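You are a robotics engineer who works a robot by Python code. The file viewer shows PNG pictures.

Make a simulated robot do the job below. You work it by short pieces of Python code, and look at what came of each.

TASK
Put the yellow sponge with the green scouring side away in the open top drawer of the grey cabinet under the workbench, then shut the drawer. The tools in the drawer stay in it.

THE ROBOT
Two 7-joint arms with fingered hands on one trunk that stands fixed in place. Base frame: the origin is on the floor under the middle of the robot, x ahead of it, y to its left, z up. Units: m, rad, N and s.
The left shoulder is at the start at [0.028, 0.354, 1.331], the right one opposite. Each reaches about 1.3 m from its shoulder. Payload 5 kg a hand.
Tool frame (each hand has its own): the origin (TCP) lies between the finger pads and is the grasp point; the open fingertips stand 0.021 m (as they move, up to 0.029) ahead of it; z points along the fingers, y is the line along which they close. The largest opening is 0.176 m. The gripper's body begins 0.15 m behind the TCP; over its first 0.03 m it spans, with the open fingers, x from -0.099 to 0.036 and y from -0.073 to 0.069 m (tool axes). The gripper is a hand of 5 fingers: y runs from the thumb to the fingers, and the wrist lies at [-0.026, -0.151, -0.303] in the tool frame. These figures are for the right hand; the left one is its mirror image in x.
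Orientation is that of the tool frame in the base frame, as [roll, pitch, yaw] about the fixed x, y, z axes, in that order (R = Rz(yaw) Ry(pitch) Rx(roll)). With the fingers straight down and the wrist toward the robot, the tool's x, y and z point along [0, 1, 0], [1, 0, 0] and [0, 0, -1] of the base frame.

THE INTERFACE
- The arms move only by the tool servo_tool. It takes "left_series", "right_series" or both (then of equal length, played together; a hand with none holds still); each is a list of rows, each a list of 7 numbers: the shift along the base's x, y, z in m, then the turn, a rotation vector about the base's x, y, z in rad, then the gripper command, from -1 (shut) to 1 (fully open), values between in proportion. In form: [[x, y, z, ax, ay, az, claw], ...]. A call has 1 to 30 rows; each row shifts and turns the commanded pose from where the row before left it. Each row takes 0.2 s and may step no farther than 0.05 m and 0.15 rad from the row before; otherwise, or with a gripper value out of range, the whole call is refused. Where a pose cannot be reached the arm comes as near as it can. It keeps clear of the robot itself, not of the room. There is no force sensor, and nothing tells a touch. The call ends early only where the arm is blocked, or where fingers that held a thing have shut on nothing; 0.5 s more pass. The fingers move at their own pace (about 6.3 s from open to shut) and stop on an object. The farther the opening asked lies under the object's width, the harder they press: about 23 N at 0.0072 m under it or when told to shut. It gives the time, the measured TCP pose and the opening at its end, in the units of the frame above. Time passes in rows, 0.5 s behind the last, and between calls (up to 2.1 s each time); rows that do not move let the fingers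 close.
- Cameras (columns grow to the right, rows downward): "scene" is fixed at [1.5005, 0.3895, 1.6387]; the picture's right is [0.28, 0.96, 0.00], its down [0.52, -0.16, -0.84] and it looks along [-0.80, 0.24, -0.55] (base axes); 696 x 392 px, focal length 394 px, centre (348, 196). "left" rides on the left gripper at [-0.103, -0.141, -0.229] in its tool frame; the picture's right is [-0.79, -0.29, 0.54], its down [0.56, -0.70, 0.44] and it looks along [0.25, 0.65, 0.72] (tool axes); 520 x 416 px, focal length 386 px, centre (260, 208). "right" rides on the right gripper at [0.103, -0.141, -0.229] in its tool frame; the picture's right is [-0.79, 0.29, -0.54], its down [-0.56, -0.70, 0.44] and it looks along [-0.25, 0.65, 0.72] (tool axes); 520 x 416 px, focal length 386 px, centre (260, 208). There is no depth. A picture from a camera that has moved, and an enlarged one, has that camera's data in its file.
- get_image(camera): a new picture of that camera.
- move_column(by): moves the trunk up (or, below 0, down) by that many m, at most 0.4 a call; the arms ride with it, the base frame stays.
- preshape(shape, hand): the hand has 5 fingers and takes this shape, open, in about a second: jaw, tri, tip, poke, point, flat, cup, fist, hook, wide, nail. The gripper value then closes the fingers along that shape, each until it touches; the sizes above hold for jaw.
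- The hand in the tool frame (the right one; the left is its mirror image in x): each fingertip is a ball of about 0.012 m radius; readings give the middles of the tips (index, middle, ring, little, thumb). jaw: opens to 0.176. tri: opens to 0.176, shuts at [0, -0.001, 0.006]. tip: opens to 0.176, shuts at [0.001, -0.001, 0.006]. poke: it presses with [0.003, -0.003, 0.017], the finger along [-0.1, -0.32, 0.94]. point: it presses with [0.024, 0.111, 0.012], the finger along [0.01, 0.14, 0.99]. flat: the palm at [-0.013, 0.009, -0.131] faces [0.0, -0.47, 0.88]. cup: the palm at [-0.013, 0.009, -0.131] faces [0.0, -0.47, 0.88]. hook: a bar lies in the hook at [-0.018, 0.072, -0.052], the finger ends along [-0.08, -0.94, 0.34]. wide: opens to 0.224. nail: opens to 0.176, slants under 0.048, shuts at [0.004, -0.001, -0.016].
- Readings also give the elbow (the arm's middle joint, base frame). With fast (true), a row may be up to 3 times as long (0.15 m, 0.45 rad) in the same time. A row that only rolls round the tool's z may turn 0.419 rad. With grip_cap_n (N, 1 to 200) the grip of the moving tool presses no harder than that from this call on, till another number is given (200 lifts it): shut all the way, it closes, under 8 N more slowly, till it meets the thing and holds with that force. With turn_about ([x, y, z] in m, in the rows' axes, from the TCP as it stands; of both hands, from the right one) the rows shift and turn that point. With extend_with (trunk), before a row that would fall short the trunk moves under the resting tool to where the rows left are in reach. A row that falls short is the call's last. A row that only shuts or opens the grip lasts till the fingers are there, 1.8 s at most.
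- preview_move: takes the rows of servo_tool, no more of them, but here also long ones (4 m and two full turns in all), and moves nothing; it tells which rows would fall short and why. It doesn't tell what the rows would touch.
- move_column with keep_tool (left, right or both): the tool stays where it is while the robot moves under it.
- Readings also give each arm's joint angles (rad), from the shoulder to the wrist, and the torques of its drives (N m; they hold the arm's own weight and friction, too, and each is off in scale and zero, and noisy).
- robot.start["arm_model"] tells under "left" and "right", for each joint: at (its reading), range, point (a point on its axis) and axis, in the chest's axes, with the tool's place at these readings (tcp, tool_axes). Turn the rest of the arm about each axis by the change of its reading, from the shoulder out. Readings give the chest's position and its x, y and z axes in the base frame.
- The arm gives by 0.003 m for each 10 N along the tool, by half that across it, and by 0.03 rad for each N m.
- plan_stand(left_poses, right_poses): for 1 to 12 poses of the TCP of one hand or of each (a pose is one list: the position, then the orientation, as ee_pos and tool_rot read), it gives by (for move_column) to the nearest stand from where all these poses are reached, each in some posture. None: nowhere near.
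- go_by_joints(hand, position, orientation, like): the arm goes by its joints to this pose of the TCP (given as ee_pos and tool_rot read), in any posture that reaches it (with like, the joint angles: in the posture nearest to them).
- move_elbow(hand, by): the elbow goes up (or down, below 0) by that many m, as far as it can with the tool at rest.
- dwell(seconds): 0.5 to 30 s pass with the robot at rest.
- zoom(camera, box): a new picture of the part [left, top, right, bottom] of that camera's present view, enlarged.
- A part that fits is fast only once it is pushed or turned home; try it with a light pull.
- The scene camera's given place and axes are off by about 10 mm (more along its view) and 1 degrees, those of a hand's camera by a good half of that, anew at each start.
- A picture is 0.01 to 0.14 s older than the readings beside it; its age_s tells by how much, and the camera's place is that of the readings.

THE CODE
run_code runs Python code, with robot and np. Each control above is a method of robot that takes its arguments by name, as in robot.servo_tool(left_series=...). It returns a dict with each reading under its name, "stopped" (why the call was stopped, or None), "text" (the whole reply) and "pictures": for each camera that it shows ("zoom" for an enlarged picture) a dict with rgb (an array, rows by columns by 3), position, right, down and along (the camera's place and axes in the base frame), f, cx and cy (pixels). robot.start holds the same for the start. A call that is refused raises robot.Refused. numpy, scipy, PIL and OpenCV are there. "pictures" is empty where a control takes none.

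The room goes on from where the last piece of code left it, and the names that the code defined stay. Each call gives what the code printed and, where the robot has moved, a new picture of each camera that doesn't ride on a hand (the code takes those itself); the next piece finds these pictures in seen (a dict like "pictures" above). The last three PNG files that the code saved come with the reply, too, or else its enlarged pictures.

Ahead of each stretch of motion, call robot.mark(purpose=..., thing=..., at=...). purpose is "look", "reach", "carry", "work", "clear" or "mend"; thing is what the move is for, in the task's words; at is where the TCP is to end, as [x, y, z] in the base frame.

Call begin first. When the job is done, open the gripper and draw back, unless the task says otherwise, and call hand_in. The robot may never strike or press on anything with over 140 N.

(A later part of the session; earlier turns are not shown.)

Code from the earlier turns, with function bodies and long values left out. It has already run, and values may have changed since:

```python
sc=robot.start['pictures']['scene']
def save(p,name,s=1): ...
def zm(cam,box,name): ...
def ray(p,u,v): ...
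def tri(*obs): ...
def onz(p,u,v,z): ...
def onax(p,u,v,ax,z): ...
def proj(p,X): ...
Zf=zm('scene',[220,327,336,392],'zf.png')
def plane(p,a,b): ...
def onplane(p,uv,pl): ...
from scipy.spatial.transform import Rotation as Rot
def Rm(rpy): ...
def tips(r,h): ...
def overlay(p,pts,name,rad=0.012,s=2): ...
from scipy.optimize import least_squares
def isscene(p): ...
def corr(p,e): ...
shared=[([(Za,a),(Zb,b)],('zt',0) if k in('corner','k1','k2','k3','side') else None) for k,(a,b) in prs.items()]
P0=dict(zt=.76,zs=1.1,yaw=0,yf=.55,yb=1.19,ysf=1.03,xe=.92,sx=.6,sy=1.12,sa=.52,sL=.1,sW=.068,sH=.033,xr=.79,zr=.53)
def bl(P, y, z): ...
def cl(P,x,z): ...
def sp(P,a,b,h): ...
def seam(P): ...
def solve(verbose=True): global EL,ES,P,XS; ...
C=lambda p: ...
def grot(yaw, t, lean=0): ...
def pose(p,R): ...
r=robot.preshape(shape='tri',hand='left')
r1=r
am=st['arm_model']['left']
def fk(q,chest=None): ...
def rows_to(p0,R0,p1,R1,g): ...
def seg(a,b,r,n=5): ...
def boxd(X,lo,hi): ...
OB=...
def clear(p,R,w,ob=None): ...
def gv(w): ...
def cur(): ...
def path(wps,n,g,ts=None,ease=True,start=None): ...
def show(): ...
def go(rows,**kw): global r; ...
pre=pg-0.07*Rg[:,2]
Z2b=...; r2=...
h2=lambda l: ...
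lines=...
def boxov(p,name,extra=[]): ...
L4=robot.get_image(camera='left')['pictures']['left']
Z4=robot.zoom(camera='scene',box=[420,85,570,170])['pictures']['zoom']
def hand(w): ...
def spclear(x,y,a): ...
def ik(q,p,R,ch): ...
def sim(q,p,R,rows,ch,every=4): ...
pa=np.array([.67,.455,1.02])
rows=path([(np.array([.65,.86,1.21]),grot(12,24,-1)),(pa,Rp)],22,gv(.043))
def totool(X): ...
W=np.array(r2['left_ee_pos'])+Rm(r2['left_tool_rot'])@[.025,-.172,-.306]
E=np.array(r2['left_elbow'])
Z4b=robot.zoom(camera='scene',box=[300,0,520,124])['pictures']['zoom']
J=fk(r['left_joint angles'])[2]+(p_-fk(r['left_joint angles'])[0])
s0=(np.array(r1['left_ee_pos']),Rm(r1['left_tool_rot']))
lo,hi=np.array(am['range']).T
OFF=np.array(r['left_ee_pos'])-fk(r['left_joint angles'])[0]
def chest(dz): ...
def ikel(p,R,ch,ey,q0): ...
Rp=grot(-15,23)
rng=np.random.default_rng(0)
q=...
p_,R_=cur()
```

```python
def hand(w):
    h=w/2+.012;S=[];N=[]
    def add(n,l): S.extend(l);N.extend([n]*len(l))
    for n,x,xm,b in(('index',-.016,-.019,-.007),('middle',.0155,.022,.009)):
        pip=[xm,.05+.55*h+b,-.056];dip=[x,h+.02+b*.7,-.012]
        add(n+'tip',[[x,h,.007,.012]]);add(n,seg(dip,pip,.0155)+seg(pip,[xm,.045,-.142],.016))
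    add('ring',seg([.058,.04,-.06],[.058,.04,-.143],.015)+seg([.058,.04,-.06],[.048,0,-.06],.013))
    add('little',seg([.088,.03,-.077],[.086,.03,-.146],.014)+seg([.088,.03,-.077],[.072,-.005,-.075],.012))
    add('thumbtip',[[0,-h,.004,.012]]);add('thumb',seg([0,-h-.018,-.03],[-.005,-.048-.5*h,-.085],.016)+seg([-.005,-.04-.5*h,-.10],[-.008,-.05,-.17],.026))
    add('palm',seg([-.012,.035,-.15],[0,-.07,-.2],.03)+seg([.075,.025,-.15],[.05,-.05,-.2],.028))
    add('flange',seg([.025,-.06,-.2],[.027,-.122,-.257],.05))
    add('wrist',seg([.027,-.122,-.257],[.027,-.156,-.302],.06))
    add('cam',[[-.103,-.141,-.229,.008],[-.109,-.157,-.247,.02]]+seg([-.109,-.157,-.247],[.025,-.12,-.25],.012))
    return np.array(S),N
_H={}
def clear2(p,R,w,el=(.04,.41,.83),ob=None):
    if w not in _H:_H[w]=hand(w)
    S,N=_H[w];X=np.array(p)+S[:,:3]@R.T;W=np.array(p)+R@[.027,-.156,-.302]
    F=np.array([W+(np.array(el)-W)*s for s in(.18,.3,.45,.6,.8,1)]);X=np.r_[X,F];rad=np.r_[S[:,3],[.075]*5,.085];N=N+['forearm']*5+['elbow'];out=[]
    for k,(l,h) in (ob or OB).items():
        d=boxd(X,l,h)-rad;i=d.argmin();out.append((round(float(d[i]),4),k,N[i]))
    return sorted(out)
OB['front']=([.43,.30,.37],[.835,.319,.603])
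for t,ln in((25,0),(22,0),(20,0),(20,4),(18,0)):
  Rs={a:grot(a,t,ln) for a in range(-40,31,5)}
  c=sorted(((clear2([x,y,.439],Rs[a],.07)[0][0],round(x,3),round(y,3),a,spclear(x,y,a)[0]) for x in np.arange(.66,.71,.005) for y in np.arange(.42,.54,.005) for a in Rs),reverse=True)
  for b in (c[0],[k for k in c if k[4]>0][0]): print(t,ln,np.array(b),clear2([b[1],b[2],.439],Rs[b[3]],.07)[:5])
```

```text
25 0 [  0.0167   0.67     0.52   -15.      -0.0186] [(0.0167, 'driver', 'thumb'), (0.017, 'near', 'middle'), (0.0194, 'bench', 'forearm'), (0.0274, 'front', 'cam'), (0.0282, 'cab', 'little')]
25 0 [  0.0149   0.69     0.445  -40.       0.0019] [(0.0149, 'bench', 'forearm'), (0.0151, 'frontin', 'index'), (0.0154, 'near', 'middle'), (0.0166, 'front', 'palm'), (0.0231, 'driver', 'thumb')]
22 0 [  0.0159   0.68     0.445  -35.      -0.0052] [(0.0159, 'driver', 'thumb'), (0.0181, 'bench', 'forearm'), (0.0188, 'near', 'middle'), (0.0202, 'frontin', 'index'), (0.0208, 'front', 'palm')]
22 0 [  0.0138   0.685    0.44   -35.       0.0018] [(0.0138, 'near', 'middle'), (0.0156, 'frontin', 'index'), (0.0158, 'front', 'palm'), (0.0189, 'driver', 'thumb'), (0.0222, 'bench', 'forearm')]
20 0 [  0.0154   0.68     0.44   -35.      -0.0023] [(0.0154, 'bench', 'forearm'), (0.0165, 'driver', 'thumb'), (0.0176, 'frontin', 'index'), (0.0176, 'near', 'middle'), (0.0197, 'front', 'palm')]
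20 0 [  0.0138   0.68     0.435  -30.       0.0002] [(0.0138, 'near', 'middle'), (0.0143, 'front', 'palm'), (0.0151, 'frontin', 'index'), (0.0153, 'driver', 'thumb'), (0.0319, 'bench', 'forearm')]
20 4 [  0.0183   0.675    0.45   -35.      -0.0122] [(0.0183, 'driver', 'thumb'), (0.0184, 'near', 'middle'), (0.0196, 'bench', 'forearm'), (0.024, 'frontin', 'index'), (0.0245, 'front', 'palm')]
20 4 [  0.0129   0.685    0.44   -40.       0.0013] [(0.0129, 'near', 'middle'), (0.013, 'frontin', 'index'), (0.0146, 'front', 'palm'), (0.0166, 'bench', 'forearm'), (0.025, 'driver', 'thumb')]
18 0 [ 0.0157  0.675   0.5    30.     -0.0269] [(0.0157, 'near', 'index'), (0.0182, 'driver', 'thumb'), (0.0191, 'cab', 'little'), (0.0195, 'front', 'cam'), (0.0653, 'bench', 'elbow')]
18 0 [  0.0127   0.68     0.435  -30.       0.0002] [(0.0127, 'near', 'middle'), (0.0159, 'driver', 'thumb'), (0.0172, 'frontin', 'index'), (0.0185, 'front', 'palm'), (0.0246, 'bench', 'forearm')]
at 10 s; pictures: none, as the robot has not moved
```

```python
Rp=grot(-36,22.5);pp=np.array([.685,.443,.439])
rowsA=path([(np.array([.66,.88,1.21]),grot(14,24))],8,gv(.043))
qA,pA,RA=sim(r['left_joint angles'],*cur(),rowsA,r,8)
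OB2=dict(OB);OB2['shelf']=([-.92,1.01,1.06],[.92,1.2,1.11]);OB2['stuff']=([-.6,.78,.76],[.9,1.2,.95]);OB2['low']=([-.6,.66,.76],[.9,1.2,.81])
def armclear(q):
    p,R,J=fk(q,chest(0));p=p+OFF
    U=np.array([J[1]+(J[3]-J[1])*s for s in np.linspace(.5,1,4)])
    return p,R,J,clear2(p,R,.045,el=J[3],ob=OB2)[:2]
for z in(.9,1.0,1.08):
    pB=np.array([.685,.43,z]);qB,c=ikel(pB,Rp,chest(0),.41,[.19,.13,.07,2.2,0,-1.63,-.45]);print(z,qB.round(2),c)
    for s in np.linspace(0,1,11):
        p,R,J,cl_=armclear(qA+(qB-qA)*s);print('  ',p.round(2),R[:,2].round(2),J[3].round(2),cl_)
    sim(qB,pB,Rp,path([(pp,Rp)],16,0,start=(pB,Rp)),chest(0),3)
```

```text
[0.641 1.051 1.193] [-0.13  1.76  0.27  1.49  1.12 -1.25  0.37] elbow [0.08 0.84 1.43]
[0.66 0.88 1.21] [-0.07  1.76  0.3   1.8   1.16 -1.32  0.42] elbow [0.07 0.84 1.43]
0.9 [ 0.28  0.1   0.16  2.23  0.27 -1.76 -0.76] 3.1810298689427065e-27
   [0.66 0.88 1.21] [-0.1   0.39 -0.91] [0.07 0.84 1.43] [(0.133, 'shelf', 'middletip'), (0.1913, 'tray', 'thumbtip')]
   [0.64 0.88 1.14] [-0.11  0.4  -0.91] [0.07 0.85 1.35] [(0.0987, 'shelf', 'middletip'), (0.1623, 'tray', 'thumbtip')]
   [0.63 0.87 1.08] [-0.11  0.4  -0.91] [0.06 0.85 1.27] [(0.1021, 'shelf', 'little'), (0.1029, 'stuff', 'indextip')]
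   [0.63 0.84 1.02] [-0.1   0.4  -0.91] [0.06 0.83 1.19] [(0.0444, 'stuff', 'indextip'), (0.1059, 'shelf', 'little')]
   [0.63 0.8  0.97] [-0.08  0.4  -0.91] [0.07 0.8  1.11] [(-0.006, 'stuff', 'indextip'), (0.1224, 'shelf', 'elbow')]
   [0.64 0.75 0.93] [-0.04  0.4  -0.92] [0.09 0.76 1.04] [(0.0048, 'stuff', 'middletip'), (0.0935, 'low', 'indextip')]
   [0.65 0.7  0.9 ] [-0.    0.39 -0.92] [0.1  0.71 0.98] [(-0.0043, 'stuff', 'elbow'), (0.0642, 'low', 'indextip')]
   [0.66 0.63 0.88] [ 0.05  0.38 -0.92] [0.12 0.64 0.93] [(0.0375, 'low', 'elbow'), (0.0532, 'stuff', 'elbow')]
   [0.67 0.57 0.88] [ 0.11  0.36 -0.93] [0.14 0.57 0.89] [(0.0375, 'low', 'elbow'), (0.042, 'bench', 'elbow')]
   [0.68 0.5  0.88] [ 0.16  0.34 -0.93] [0.16 0.49 0.87] [(0.0306, 'bench', 'elbow'), (0.0929, 'low', 'elbow')]
   [0.68 0.43 0.9 ] [ 0.22  0.31 -0.92] [0.18 0.41 0.86] [(0.0788, 'bench', 'elbow'), (0.1694, 'low', 'elbow')]
[0.685 0.43  0.893] [ 0.27  0.1   0.16  2.23  0.27 -1.74 -0.77] elbow [0.18 0.41 0.86]
[0.685 0.432 0.818] [ 0.16  0.08  0.16  2.16  0.27 -1.57 -0.81] elbow [0.13 0.4  0.84]
[0.685 0.435 0.707] [ 0.04  0.06  0.16  2.02  0.27 -1.32 -0.87] elbow [0.07 0.39 0.83]
[0.685 0.439 0.595] [-0.02  0.05  0.16  1.83  0.29 -1.08 -0.94] elbow [0.04 0.38 0.83]
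[0.685 0.442 0.486] [-0.02  0.05  0.15  1.6   0.34 -0.86 -1.02] elbow [0.04 0.39 0.83]
[0.685 0.443 0.439] [-0.01  0.06  0.14  1.48  0.37 -0.76 -1.06] elbow [0.04 0.39 0.83]
1.0 [ 0.47  0.1   0.17  2.27  0.27 -1.99 -0.74] 3.5909111724323857e-23
   [0.66 0.88 1.21] [-0.1   0.39 -0.91] [0.07 0.84 1.43] [(0.133, 'shelf', 'middletip'), (0.1913, 'tray', 'thumbtip')]
   [0.64 0.88 1.15] [-0.11  0.4  -0.91] [0.07 0.85 1.35] [(0.1016, 'shelf', 'middletip'), (0.1622, 'tray', 'thumbtip')]
   [0.63 0.87 1.1 ] [-0.12  0.4  -0.91] [0.06 0.85 1.27] [(0.1094, 'shelf', 'middletip'), (0.1227, 'stuff', 'indextip')]
   [0.62 0.84 1.05] [-0.11  0.4  -0.91] [0.07 0.83 1.19] [(0.0743, 'stuff', 'indextip'), (0.1099, 'shelf', 'elbow')]
   [0.63 0.8  1.01] [-0.09  0.4  -0.91] [0.09 0.8  1.12] [(0.0343, 'stuff', 'indextip'), (0.1225, 'shelf', 'elbow')]
   [0.64 0.75 0.98] [-0.05  0.4  -0.91] [0.11 0.76 1.05] [(0.0164, 'stuff', 'elbow'), (0.1444, 'low', 'indextip')]
   [0.65 0.7  0.96] [-0.01  0.4  -0.92] [0.14 0.71 0.99] [(0.0004, 'stuff', 'elbow'), (0.0972, 'low', 'elbow')]
   [0.66 0.63 0.96] [ 0.04  0.39 -0.92] [0.17 0.64 0.95] [(0.0532, 'stuff', 'elbow'), (0.0533, 'low', 'elbow')]
   [0.67 0.57 0.96] [ 0.1   0.37 -0.92] [0.21 0.57 0.92] [(0.0538, 'low', 'elbow'), (0.0645, 'bench', 'elbow')]
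   [0.68 0.5  0.98] [ 0.16  0.34 -0.93] [0.24 0.49 0.9 ] [(0.0579, 'bench', 'elbow'), (0.1049, 'low', 'elbow')]
   [0.68 0.43 1.  ] [ 0.22  0.31 -0.92] [0.27 0.41 0.9 ] [(0.1028, 'bench', 'elbow'), (0.1792, 'low', 'elbow')]
[0.685 0.43  0.992] [ 0.45  0.1   0.17  2.27  0.27 -1.97 -0.74] elbow [0.26 0.41 0.89]
[0.685 0.432 0.9  ] [ 0.28  0.08  0.18  2.23  0.26 -1.77 -0.79] elbow [0.19 0.4  0.86]
[0.685 0.435 0.765] [ 0.1   0.05  0.18  2.1   0.26 -1.46 -0.87] elbow [0.1  0.38 0.83]
[0.685 0.439 0.629] [-0.    0.03  0.19  1.89  0.28 -1.16 -0.95] elbow [0.05 0.37 0.83]
[0.685 0.442 0.497] [-0.02  0.03  0.18  1.62  0.33 -0.89 -1.04] elbow [0.04 0.37 0.83]
[0.685 0.443 0.439] [-0.    0.04  0.17  1.48  0.37 -0.76 -1.09] elbow [0.05 0.38 0.83]
1.08 [ 0.61  0.4   0.    2.27  0.57 -2.01 -0.38] 0.00010626288228622416
   [0.66 0.88 1.21] [-0.1   0.39 -0.91] [0.07 0.84 1.43] [(0.133, 'shelf', 'middletip'), (0.1913, 'tray', 'thumbtip')]
   [0.64 0.88 1.16] [-0.12  0.38 -0.92] [0.07 0.85 1.37] [(0.1103, 'shelf', 'middletip'), (0.1695, 'tray', 'thumbtip')]
   [0.63 0.86 1.12] [-0.13  0.37 -0.92] [0.07 0.85 1.3 ] [(0.1188, 'shelf', 'middletip'), (0.1421, 'stuff', 'indextip')]
   [0.62 0.83 1.08] [-0.13  0.36 -0.92] [0.07 0.84 1.24] [(0.1031, 'stuff', 'indextip'), (0.1235, 'shelf', 'elbow')]
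   [0.62 0.79 1.05] [-0.11  0.35 -0.93] [0.09 0.82 1.17] [(0.0722, 'stuff', 'indextip'), (0.1105, 'shelf', 'elbow')]
   [0.63 0.74 1.03] [-0.08  0.35 -0.93] [0.12 0.8  1.12] [(0.0662, 'stuff', 'middletip'), (0.1275, 'shelf', 'elbow')]
   [0.65 0.68 1.02] [-0.04  0.35 -0.94] [0.15 0.76 1.07] [(0.0327, 'stuff', 'elbow'), (0.1632, 'shelf', 'elbow')]
   [0.66 0.62 1.02] [ 0.01  0.34 -0.94] [0.19 0.72 1.03] [(0.0123, 'stuff', 'elbow'), (0.1302, 'low', 'elbow')]
   [0.67 0.56 1.03] [ 0.08  0.33 -0.94] [0.23 0.67 0.99] [(0.0356, 'stuff', 'elbow'), (0.099, 'low', 'elbow')]
   [0.68 0.49 1.05] [ 0.15  0.32 -0.93] [0.27 0.61 0.97] [(0.0854, 'stuff', 'elbow'), (0.0856, 'low', 'elbow')]
   [0.69 0.43 1.08] [ 0.23  0.31 -0.92] [0.31 0.55 0.96] [(0.1044, 'low', 'elbow'), (0.113, 'bench', 'elbow')]
[0.685 0.43  1.071] [ 0.6   0.4   0.    2.27  0.56 -2.01 -0.39] elbow [0.31 0.55 0.96]
[0.685 0.432 0.966] [ 0.37  0.4   0.01  2.26  0.49 -1.79 -0.44] elbow [0.22 0.55 0.91]
[0.685 0.435 0.811] [ 0.12  0.37 -0.01  2.15  0.39 -1.45 -0.53] elbow [0.11 0.53 0.87]
[0.685 0.439 0.656] [-0.01  0.32 -0.04  1.94  0.34 -1.13 -0.61] elbow [0.05 0.51 0.85]
[0.685 0.442 0.505] [-0.03  0.28 -0.08  1.64  0.33 -0.81 -0.69] elbow [0.03 0.49 0.85]
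[0.685 0.443 0.439] [-0.01  0.27 -0.1   1.48  0.35 -0.68 -0.73] elbow [0.04 0.48 0.85]
at 10 s; pictures: none, as the robot has not moved
```

```python
s_=C(sc)
for n,uv in dict(mouse=(328,168),bank=(337,158),cup=(374,158),bowl=(302,130),psu1=(415,223),psu2=(450,216),psu3=(394,196),scope=(360,130)).items(): print(n,onz(s_,*uv,.765))
cx=onz(s_,374,158,.765)[0];print('pens',onax(s_,378,121,0,cx),onax(s_,367,136,0,cx),'psu top',onax(s_,417,206,0,onz(s_,415,223,.765)[0]))
OB2.pop('stuff');OB2.pop('low')
m=onz(s_,328,168,.765);OB2['mouse']=([m[0]-.12,m[1]-.06,.76],[m[0]+.05,m[1]+.1,.81])
m=onz(s_,374,158,.765);OB2['pens']=([m[0]-.07,m[1]-.07,.76],[m[0]+.07,m[1]+.07,.96])
OB2['psu']=([.2,.89,.76],[.5,1.15,.89]);OB2['iron']=([.58,.78,.76],[.82,.87,.84]);OB2['station']=([.7,.94,.76],[.9,1.15,.88])
pB=np.array([.70,.42,.97]);qB,c=ikel(pB,Rp,chest(0),.41,[.4,.13,.07,2.2,0,-1.8,-.45]);print(qB,c)
for s in np.linspace(0,1,11):
    p,R,J,cl_=armclear(qA+(qB-qA)*s);print('  ',p.round(2),J[3].round(2),cl_)
```

```text
mouse [-0.0312  0.7547  0.765 ]
bank [-0.1118  0.8199  0.765 ]
cup [-0.056   0.9854  0.765 ]
bowl [-0.4877  0.7291  0.765 ]
psu1 [0.4669 0.9495 0.765 ]
psu2 [0.4681 1.0911 0.765 ]
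psu3 [0.2771 0.9471 0.765 ]
scope [-0.3856  1.0272  0.765 ]
pens [-0.056   0.9999  0.9483] [-0.056   0.9487  0.883 ] psu top [0.4669 0.9507 0.8396]
[ 0.4251  0.1031  0.1334  2.2315  0.2619 -1.9015 -0.7274] 1.215230067878515e-22
   [0.66 0.88 1.21] [0.07 0.84 1.43] [(0.133, 'shelf', 'middletip'), (0.1913, 'tray', 'thumbtip')]
   [0.64 0.88 1.15] [0.07 0.85 1.35] [(0.099, 'shelf', 'middletip'), (0.1611, 'tray', 'thumbtip')]
   [0.63 0.87 1.09] [0.06 0.85 1.27] [(0.1061, 'shelf', 'ring'), (0.1629, 'tray', 'little')]
   [0.63 0.84 1.04] [0.07 0.83 1.19] [(0.1065, 'shelf', 'little'), (0.1666, 'pens', 'elbow')]
   [0.63 0.8  1.  ] [0.09 0.8  1.12] [(0.12, 'pens', 'elbow'), (0.1225, 'shelf', 'elbow')]
   [0.64 0.75 0.96] [0.11 0.76 1.05] [(0.1029, 'iron', 'indextip'), (0.1162, 'pens', 'elbow')]
   [0.65 0.7  0.94] [0.13 0.71 0.99] [(0.1108, 'iron', 'middletip'), (0.1277, 'mouse', 'elbow')]
   [0.67 0.63 0.93] [0.16 0.64 0.94] [(0.0919, 'bench', 'elbow'), (0.1179, 'mouse', 'elbow')]
   [0.68 0.56 0.93] [0.19 0.57 0.91] [(0.0585, 'bench', 'elbow'), (0.1519, 'mouse', 'elbow')]
   [0.69 0.49 0.95] [0.22 0.49 0.89] [(0.0505, 'bench', 'elbow'), (0.2147, 'mouse', 'elbow')]
   [0.7  0.42 0.97] [0.25 0.41 0.89] [(0.0959, 'bench', 'elbow'), (0.2609, 'front', 'elbow')]
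at 10 s; pictures: none, as the robot has not moved
```

```python
robot.mark(purpose='carry',thing='yellow sponge with the green scouring side',at=pB.tolist())
go(rowsA)
if r['stopped'] is None:
    r=robot.go_by_joints(hand='left',position=pB.tolist(),orientation=pose(pB,Rp)[3:],like=qB.tolist());show();r5=r
    L5=robot.get_image(camera='left')['pictures']['left'];overlay(C(L5),tips(r,'left')[[0,1,4]],'a.png')
```

```text
stopped None
clock 12.5
left_ee_pos [0.6596, 0.8811, 1.2092]
left_tool_rot [-3.139, -0.422, 1.813]
left_width 0.0426
left_fingertips [[-0.016, 0.0334, 0.0081], [0.0154, 0.0326, 0.0074], [0.0437, -0.0116, -0.0992], [0.0629, -0.0148, -0.1102], [0.0006, -0.0371, 0.0045]]
left_joint angles [-0.061, 1.74, 0.309, 1.813, 1.134, -1.333, 0.424]
left_joint torques [39.97, 52.88, 36.38, -1.15, -6.16, 3.64, 0.27]
left_elbow [0.07, 0.8432, 1.4227]
chest position [0.028, 0.0, 1.3304]
stopped None
clock 19.9
left_ee_pos [0.6995, 0.4202, 0.9693]
left_tool_rot [-3.14, -0.391, 0.942]
left_width 0.0426
left_fingertips [[-0.016, 0.0334, 0.0081], [0.0154, 0.0326, 0.0074], [0.0437, -0.0116, -0.0992], [0.0629, -0.0148, -0.1102], [0.0006, -0.0371, 0.0045]]
left_joint angles [0.447, 0.675, -0.222, 2.231, 0.621, -1.613, -0.164]
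left_joint torques [47.14, 17.36, 22.03, 21.41, -3.21, 5.59, 0.2]
left_elbow [0.2227, 0.6598, 0.9839]
chest position [0.0281, -0.0002, 1.3305]
at 20 s; pictures: scene, a.png
```

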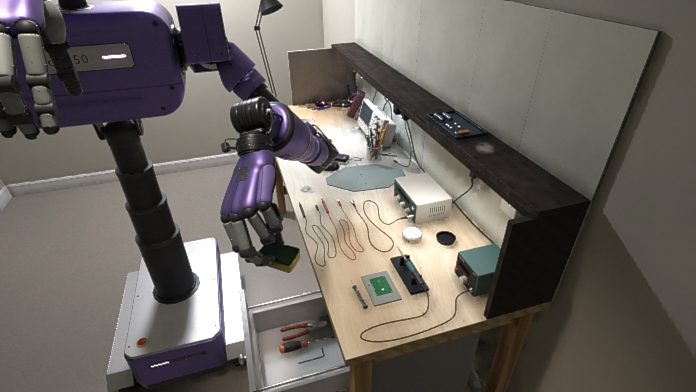

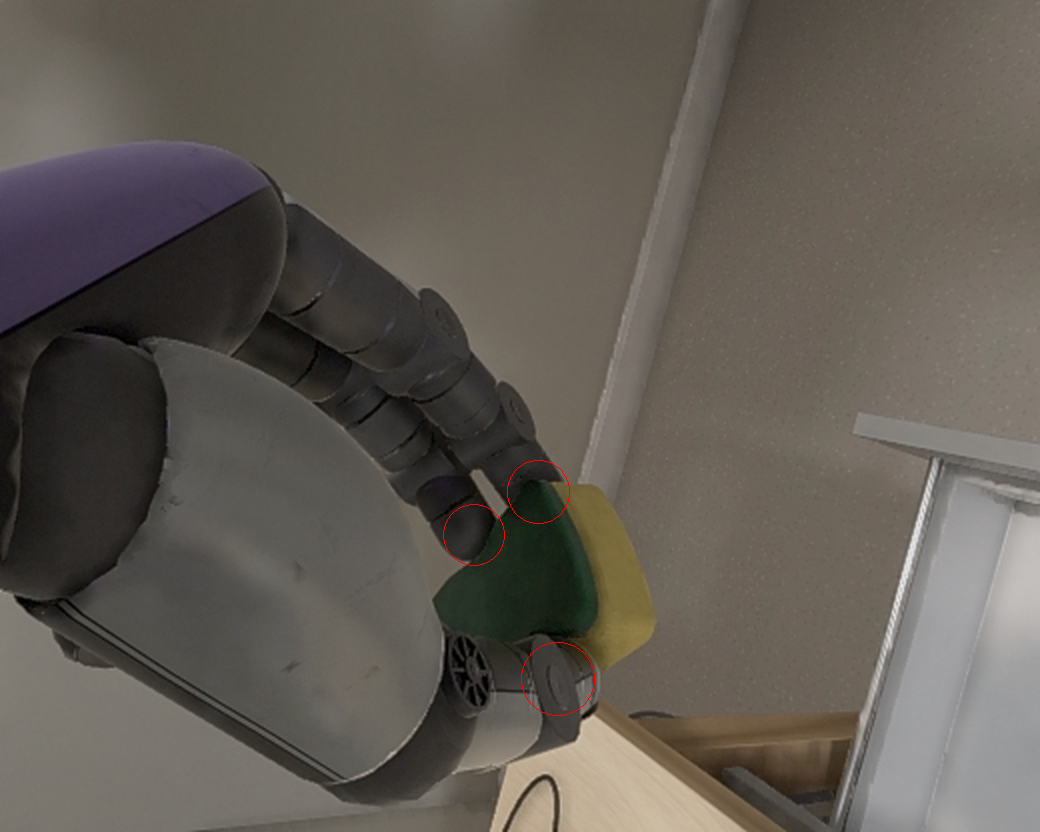

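```python
p_,R_=cur()
q,_,_=sim(r['left_joint angles'],p_,R_,path([(pp,Rp)],16,0),r,4)
print(clear2(pp,Rp,.07,el=fk(q)[2][3])[:4])
for ey in(.55,.5,.45,.4,.35,.3):
    q,c=ikel(p_,R_,chest(0),ey,r['left_joint angles']);print(ey,q,fk(q)[2][3])
print(robot.preview_move(left_series=path([(pp,Rp)],18,gv(.043)))['text'])
Zl5=robot.zoom(camera='left',box=[270,190,520,416])['pictures']['zoom'];overlay(Zl5,[],'a.png')
```

```text
[0.699 0.421 0.962] [ 0.44  0.67 -0.23  2.22  0.62 -1.61 -0.17] elbow [0.22 0.66 0.98]
[0.696 0.426 0.832] [ 0.23  0.66 -0.25  2.14  0.5  -1.36 -0.21] elbow [0.14 0.65 0.95]
[0.691 0.433 0.661] [ 0.07  0.6  -0.3   1.93  0.37 -1.03 -0.27] elbow [0.08 0.63 0.91]
[0.686 0.441 0.494] [ 0.04  0.51 -0.36  1.61  0.3  -0.71 -0.33] elbow [0.07 0.59 0.89]
[0.685 0.443 0.439] [ 0.05  0.48 -0.38  1.47  0.29 -0.6  -0.36] elbow [0.07 0.57 0.88]
[(-0.0279, 'bench', 'forearm'), (0.015, 'near', 'middle'), (0.0174, 'frontin', 'index'), (0.018, 'front', 'palm')]
0.55 [ 0.4099  0.4068 -0.0402  2.231   0.4813 -1.7832 -0.412 ] [0.232  0.5498 0.9171]
0.5 [ 0.409   0.2953  0.0249  2.231   0.4067 -1.8346 -0.523 ] [0.2384 0.4998 0.8999]
0.45 [ 0.4152  0.1875  0.0861  2.231   0.3281 -1.8762 -0.6356] [0.2456 0.4498 0.8895]
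0.4 [ 0.4276  0.0819  0.1462  2.231   0.2454 -1.9085 -0.7508] [0.2536 0.3998 0.8855]
0.35 [ 0.4463 -0.0228  0.2075  2.231   0.1585 -1.9314 -0.8697] [0.2624 0.3498 0.8876]
0.3 [ 0.472  -0.1278  0.2722  2.231   0.0672 -1.9444 -0.993 ] [0.272  0.2998 0.8961]
every row is in reach
left fingertips at the last pose, as now bent (base frame): [[0.706, 0.414, 0.426], [0.722, 0.437, 0.439], [0.677, 0.452, 0.548], [0.683, 0.464, 0.566], [0.656, 0.467, 0.435]]
at 20 s; pictures: scene, a.png
```

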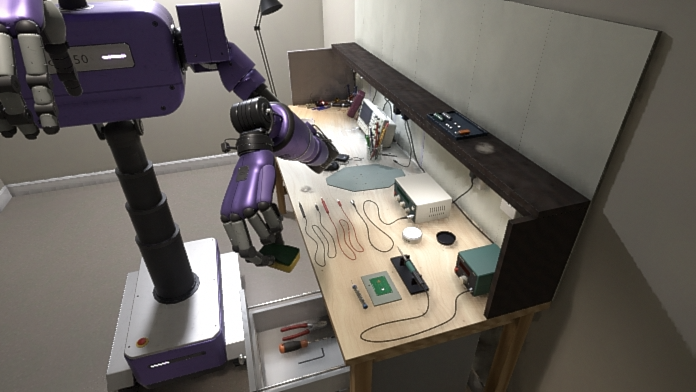

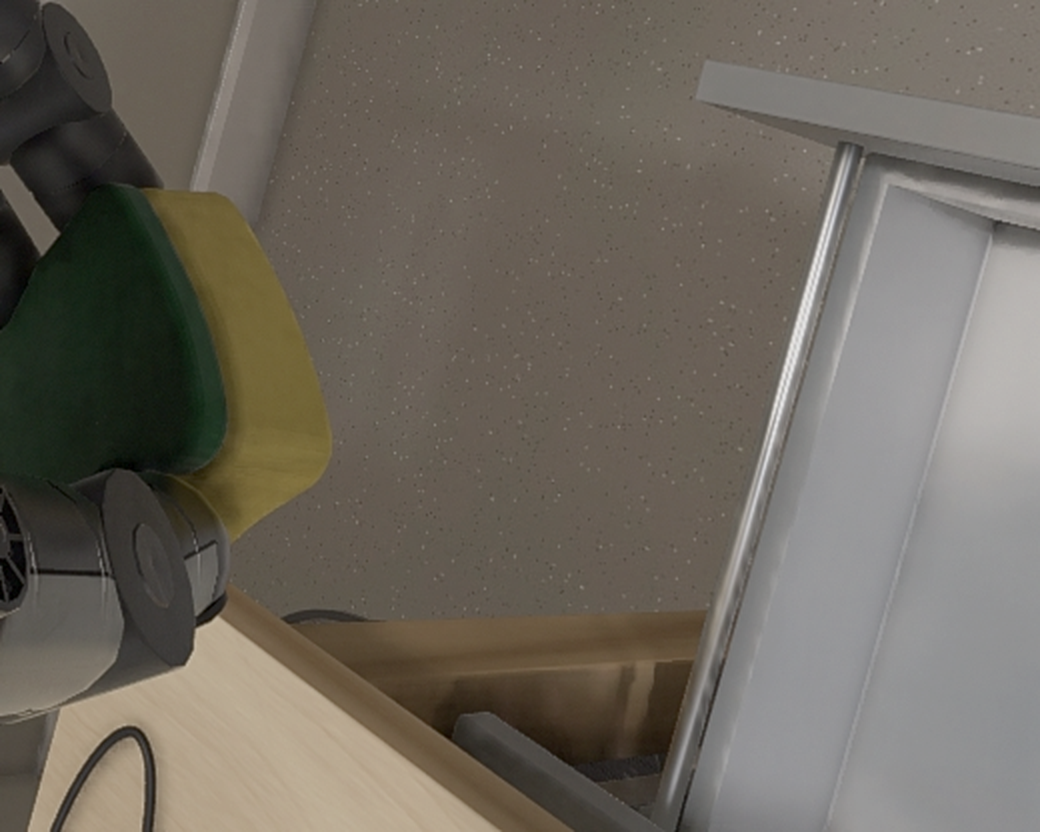

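```python
robot.mark(purpose='carry',thing='yellow sponge with the green scouring side',at=pp.tolist())
r=robot.move_elbow(hand='left',by=-0.098);show();print(r['text'][:300])
p_,R_=cur()
q,_,_=sim(r['left_joint angles'],p_,R_,path([(pp,Rp)],16,0),r,4)
print(clear2(pp,Rp,.07,el=fk(q)[2][3])[:4])
```

```text
stopped None
clock 22.2
left_ee_pos [0.6992, 0.4198, 0.9696]
left_tool_rot [3.14, -0.39, 0.945]
left_width 0.0426
left_fingertips [[-0.016, 0.0334, 0.0081], [0.0154, 0.0326, 0.0074], [0.0437, -0.0116, -0.0992], [0.0629, -0.0148, -0.1102], [0.0006, -0.0371, 0.0045]]
left_joint angles [0.412, 0.148, 0.106, 2.232, 0.298, -1.868, -0.677]
left_joint torques [48.79, 7.39, 3.53, 24.98, -0.49, 5.99, 0.28]
left_elbow [0.2443, 0.432, 0.888]
chest position [0.0279, -0.0001, 1.3308]
clock: 22.2
left_ee_pos: [0.6992, 0.4198, 0.9696]
left_tool_rot: [3.14, -0.39, 0.945]
left_width: 0.0426
left_shape: tri
left_fingertips: [[-0.016, 0.0334, 0.0081], [0.0154, 0.0326, 0.0074], [0.0437, -0.0116, -0.0992], [0.0629, -0.0148, -0.1102], [0.0006, -0.0371, 0.0045]]
left_joint angles: [0.412,
[0.699 0.42  0.962] [ 0.41  0.15  0.1   2.22  0.29 -1.87 -0.68] elbow [0.24 0.43 0.88]
[0.696 0.426 0.833] [ 0.19  0.13  0.12  2.14  0.28 -1.58 -0.74] elbow [0.14 0.42 0.85]
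[0.691 0.433 0.662] [ 0.02  0.1   0.12  1.93  0.28 -1.21 -0.84] elbow [0.06 0.41 0.83]
[0.686 0.441 0.494] [-0.02  0.09  0.1   1.61  0.33 -0.85 -0.95] elbow [0.04 0.4  0.83]
[0.685 0.443 0.439] [-0.    0.1   0.09  1.47  0.36 -0.74 -0.99] elbow [0.05 0.41 0.83]
[(0.015, 'near', 'middle'), (0.0174, 'frontin', 'index'), (0.018, 'front', 'palm'), (0.019, 'driver', 'thumb')]
at 22 s; pictures: scene
```

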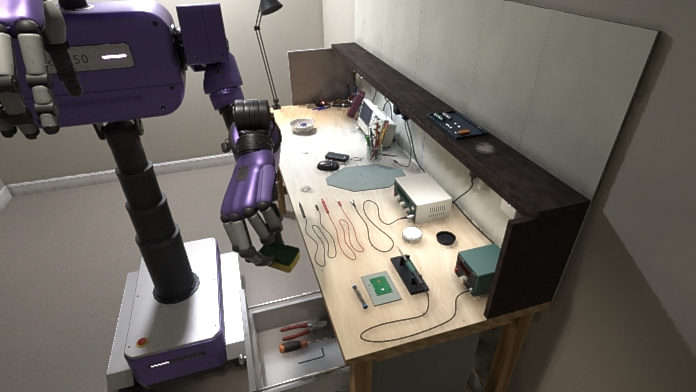

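```python
pC=np.array([.687,.438,.61])
print([clear2(p_+(pC-p_)*s,Rp,.045,el=(.15,.43,.85))[0] for s in np.linspace(0,1,6)])
robot.mark(purpose='carry',thing='yellow sponge with the green scouring side',at=pp.tolist())
go(path([(pC,Rp)],14,gv(.043)));r6=r
L6=robot.get_image(camera='left')['pictures']['left'];overlay(C(L6),tips(r,'left')[[0,1,4]],'a.png')
Z6=robot.zoom(camera='scene',box=[190,270,400,392])['pictures']['zoom'];overlay(C(Z6),tips(r,'left')[[0,1,4]],'b.png')
```

```text
[(0.0582, 'bench', 'elbow'), (0.0582, 'bench', 'elbow'), (0.0582, 'bench', 'elbow'), (0.0582, 'bench', 'elbow'), (0.0582, 'bench', 'elbow'), (0.0547, 'front', 'index')]
stopped None
clock 25.4
left_ee_pos [0.6877, 0.4367, 0.611]
left_tool_rot [-3.139, -0.391, 0.943]
left_width 0.0426
left_fingertips [[-0.016, 0.0334, 0.0081], [0.0154, 0.0326, 0.0074], [0.0437, -0.0116, -0.0992], [0.0629, -0.0148, -0.1102], [0.0006, -0.0371, 0.0045]]
left_joint angles [-0.014, 0.208, 0.026, 1.841, 0.312, -1.045, -0.745]
left_joint torques [36.8, 9.98, 7.48, 37.11, 0.05, 6.07, 0.27]
left_elbow [0.0412, 0.4562, 0.8441]
chest position [0.0279, -0.0001, 1.3303]
at 25 s; pictures: scene, a.png, b.png
```

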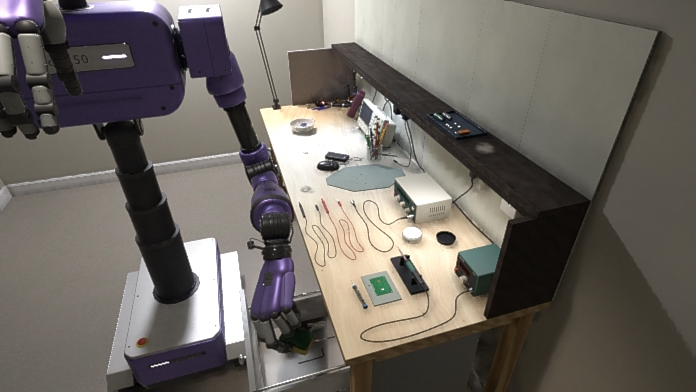

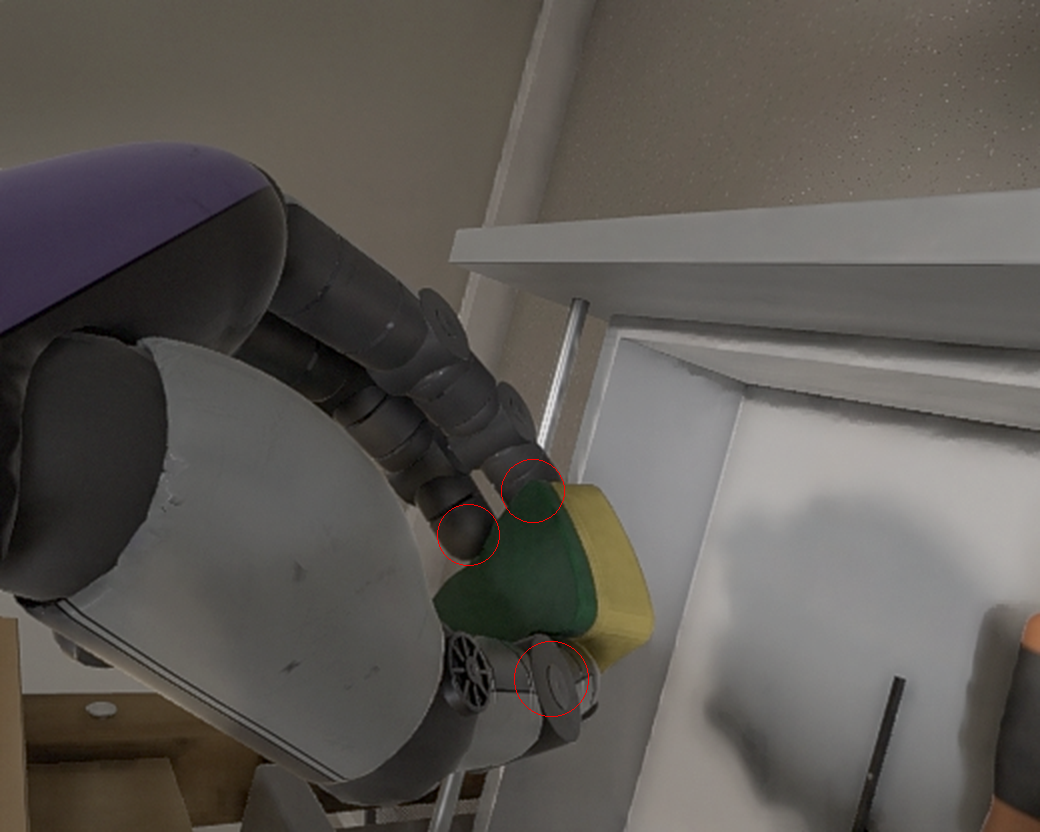

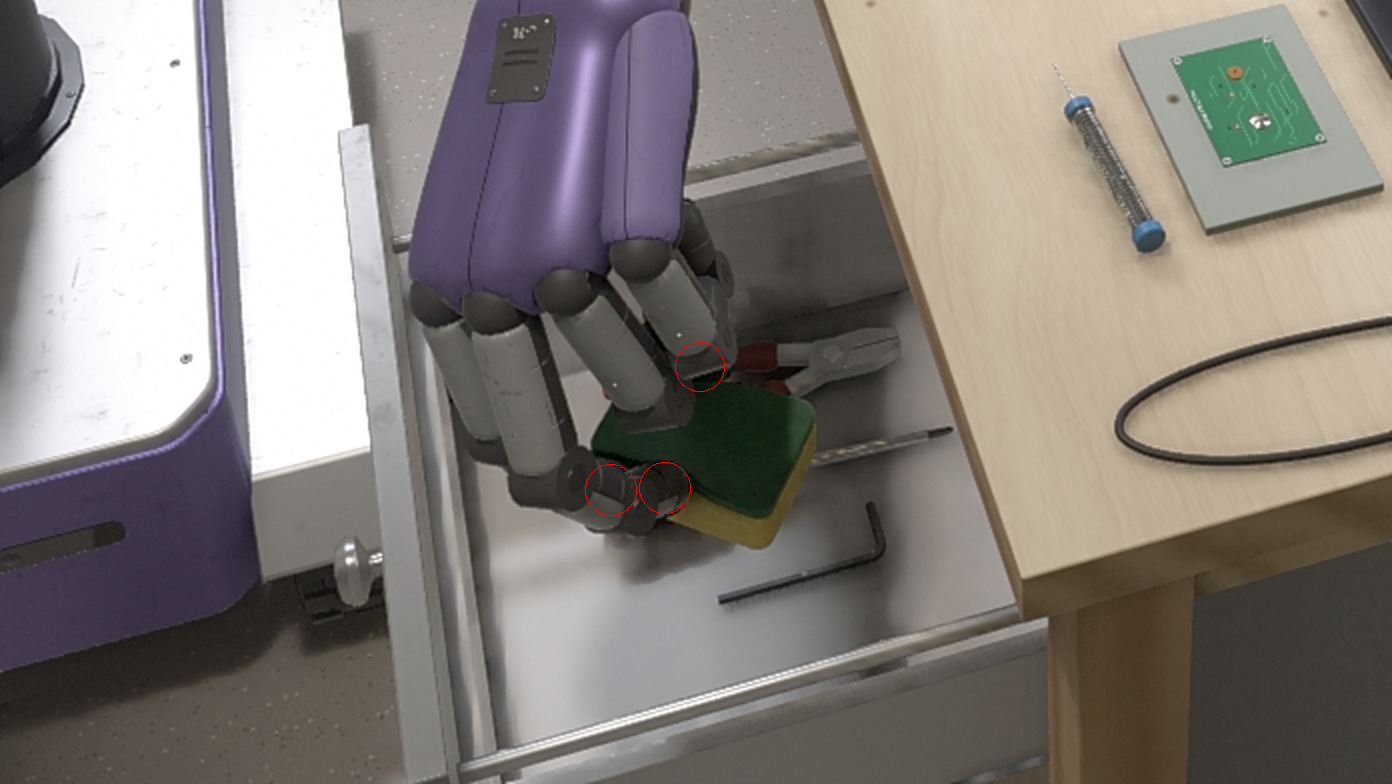

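```python
H=lambda a,b:(a/2,b/2)
ns=len(shared)
shared+=[([(Zl5,H(708,60)),(L6,H(456,229)),(Z6,H(409,781))],None),([(Zl5,H(696,99)),(L6,H(449,262)),(Z6,H(445,774))],None),
([(Zl5,H(850,147)),(L6,H(581,300)),(Z6,H(461,772))],None),([(Zl5,H(890,185)),(L6,H(620,337))],None),([(Zl5,H(995,222)),(L6,H(746,385))],('zfl',0)),
([(L6,H(899,679)),(Z6,H(720,600))],('zfl',.003))]
P0['zfl']=.408
lines+=[(Zl5,h2([(850,147),(665,820)]),lambda P:cl(P,P['xr'],P['zr'])),(L6,h2([(581,300),(438,830)]),lambda P:cl(P,P['xr'],P['zr'])),(Zl5,h2([(222,612),(500,830)]),lambda P:bl(P,P['yf'],P['zt']))]
solve(False);print(ES,EL,{k:round(P[k],4) for k in('zt','yf','yaw','xr','zr','zfl')});print(XS[ns:])
print('cab corner',tri((C(Zl5),*H(488,712)),(C(L6),*H(295,766))))
print('driver',[onz(C(Zf),*uv,P['zfl']+.015) for uv in [(355,132),(375,163),(527,100)]],onz(C(L6),*H(996,760),P['zfl']+.015))
q,_,_=sim(r['left_joint angles'],*cur(),path([(pp,Rp)],6,0),r,8)
Z6b=robot.zoom(camera='scene',box=[150,130,430,290])['pictures']['zoom']
p_,R_=cur();W=p_+R_@[.027,-.156,-.302];E=np.array(r['left_elbow'])
overlay(C(Z6b),[W+(E-W)*s for s in(0,.2,.5,1)],'a.png',rad=.075)
```

```text
[-0.0041  0.0031  0.0109  0.0012  0.0041  0.0189] [-0.0016  0.0061  0.0082  0.0115  0.014  -0.0033] {'zt': np.float64(0.7625), 'yf': np.float64(0.5473), 'yaw': np.float64(-0.001), 'xr': np.float64(0.7883), 'zr': np.float64(0.5373), 'zfl': np.float64(0.4054)}
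[[0.8231 0.3008 0.5979]
 [0.8243 0.3167 0.5966]
 [0.7876 0.3189 0.538 ]
 [0.7802 0.3297 0.5126]
 [0.7813 0.3304 0.4054]
 [0.649  0.4546 0.4084]]
cab corner (array([0.8387, 0.5893, 0.6006]), [0.0005, 0.0005])
driver [array([0.579 , 0.3998, 0.4204]), array([0.6034, 0.4076, 0.4204]), array([0.5886, 0.5012, 0.4204])] [0.5989 0.4652 0.4204]
[0.687 0.437 0.597] [-0.01  0.21  0.02  1.81  0.31 -1.04 -0.75] elbow [0.05 0.46 0.84]
[0.685 0.443 0.439] [ 0.    0.19 -0.02  1.46  0.36 -0.7  -0.86] elbow [0.05 0.45 0.84]
at 25 s; pictures: a.png
```

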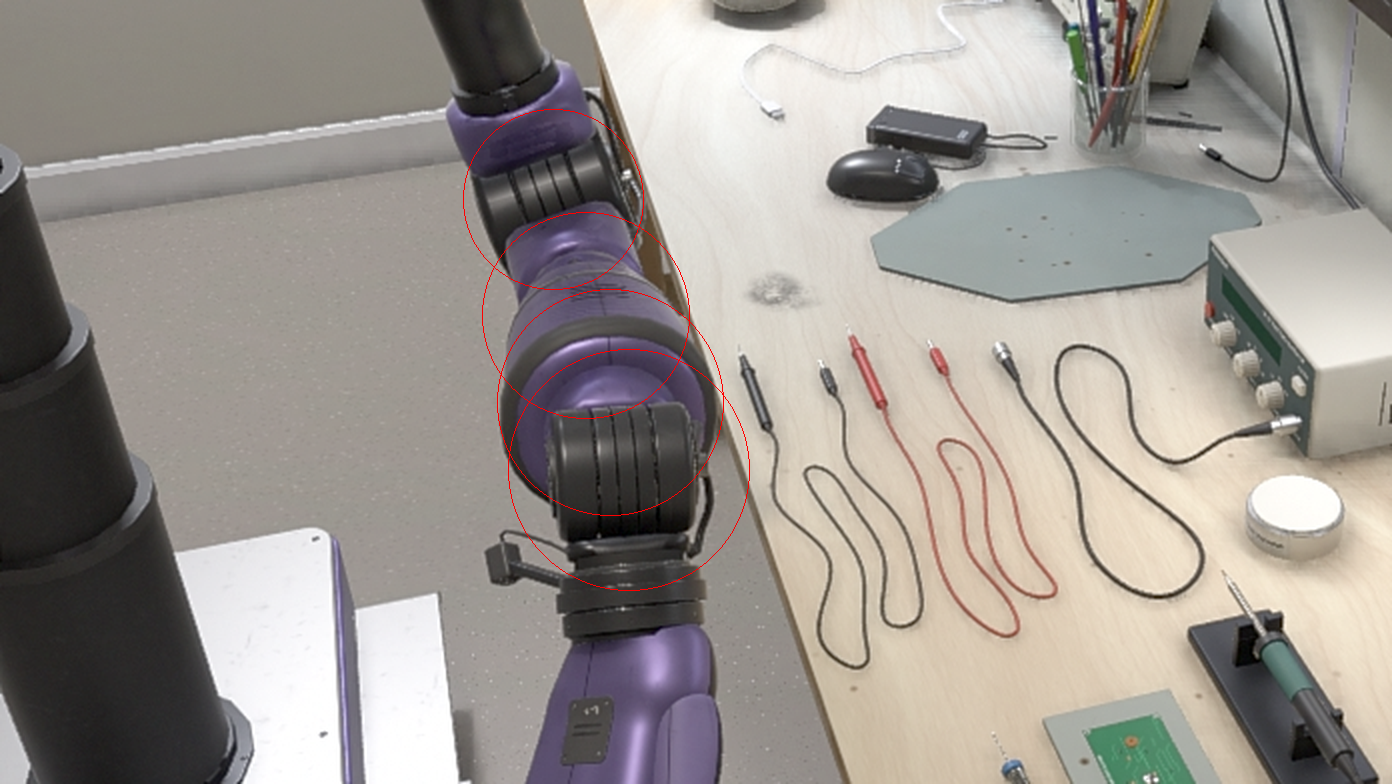

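```python
OB.update(front=([.43,.30,.37],[.825,.317,.598]),frontin=([.47,.317,.39],[.79,.3305,.513]),near=([.781,.317,.39],[.793,.8,.542]),far=([.463,.317,.39],[.476,.8,.542]),cab=([.42,.589,0],[.84,1.1,.602]),driver=([.57,.40,.40],[.602,.502,.435]),bench=([-.92,.547,.72],[.922,1.2,.763]))
o={k:OB[k] for k in OB if k!='bench'}
def sc_(p,R):
    W=np.array(p)+R@[.027,-.156,-.302];fy=W[1]*.78+.48*.22
    return sorted(clear2(p,R,.07,ob=o)+[(round(.547-fy-.075,4),'bench','forearm')])
for t,ln in((24,0),(22.5,0),(22.5,2),(21,0)):
  Rs={a:grot(a,t,ln) for a in range(-40,-27,2)}
  c=sorted(((sc_([x,y,.436],Rs[a])[0][0],round(x,3),round(y,3),a,spclear(x+.005,y,a)[0]) for x in np.arange(.674,.69,.002) for y in np.arange(.43,.452,.002) for a in Rs),reverse=True)
  b=[k for k in c if k[4]>0.001][0];print(t,ln,np.array(b),sc_([b[1],b[2],.436],Rs[b[3]])[:5])
```

```text
24 0 [  0.0142   0.682    0.444  -34.       0.0012] [(0.0142, 'near', 'middle'), (np.float64(0.0155), 'bench', 'forearm'), (0.0178, 'front', 'palm'), (0.0183, 'driver', 'thumb'), (0.0184, 'frontin', 'index')]
22.5 0 [  0.0146   0.68     0.438  -34.       0.0029] [(0.0146, 'front', 'palm'), (0.0146, 'frontin', 'index'), (np.float64(0.0153), 'bench', 'forearm'), (0.0153, 'near', 'middle'), (0.0177, 'driver', 'thumb')]
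22.5 2 [  0.0143   0.68     0.44   -36.       0.0017] [(0.0143, 'frontin', 'index'), (0.0144, 'front', 'palm'), (0.0148, 'near', 'middle'), (np.float64(0.015), 'bench', 'forearm'), (0.0202, 'driver', 'thumb')]
21 0 [  0.0148   0.678    0.438  -32.       0.0013] [(0.0148, 'near', 'middle'), (np.float64(0.0152), 'bench', 'forearm'), (0.0167, 'driver', 'thumb'), (0.0173, 'frontin', 'index'), (0.0174, 'front', 'palm')]
at 25 s; pictures: none, as the robot has not moved
```

```python
pp=np.array([.681,.441,.436]);Rp=grot(-33.5,23.5)
robot.mark(purpose='carry',thing='yellow sponge with the green scouring side',at=pp.tolist())
go(path([(np.array([.682,.441,.52]),Rp),(pp,Rp)],11,gv(.043)));r7=r
L7=robot.get_image(camera='left')['pictures']['left'];overlay(C(L7),tips(r,'left')[[0,1,4]],'a.png')
Z7=robot.zoom(camera='scene',box=[140,220,445,392])['pictures']['zoom'];overlay(C(Z7),tips(r,'left')[[0,1,4]],'b.png')
```

```text
stopped None
clock 28.7
left_ee_pos [0.6819, 0.44, 0.4368]
left_tool_rot [-3.139, -0.414, 0.978]
left_width 0.0423
left_fingertips [[-0.016, 0.0334, 0.0081], [0.0154, 0.0326, 0.0074], [0.0437, -0.0116, -0.0992], [0.0629, -0.0148, -0.1102], [0.0006, -0.0371, 0.0045]]
left_joint angles [-0.009, 0.239, -0.103, 1.463, 0.265, -0.637, -0.674]
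left_joint torques [36.55, 9.89, 8.74, 34.97, -0.56, 5.97, 0.28]
left_elbow [0.0451, 0.4672, 0.8414]
chest position [0.0279, -0.0002, 1.3308]
at 29 s; pictures: scene, a.png, b.png
```

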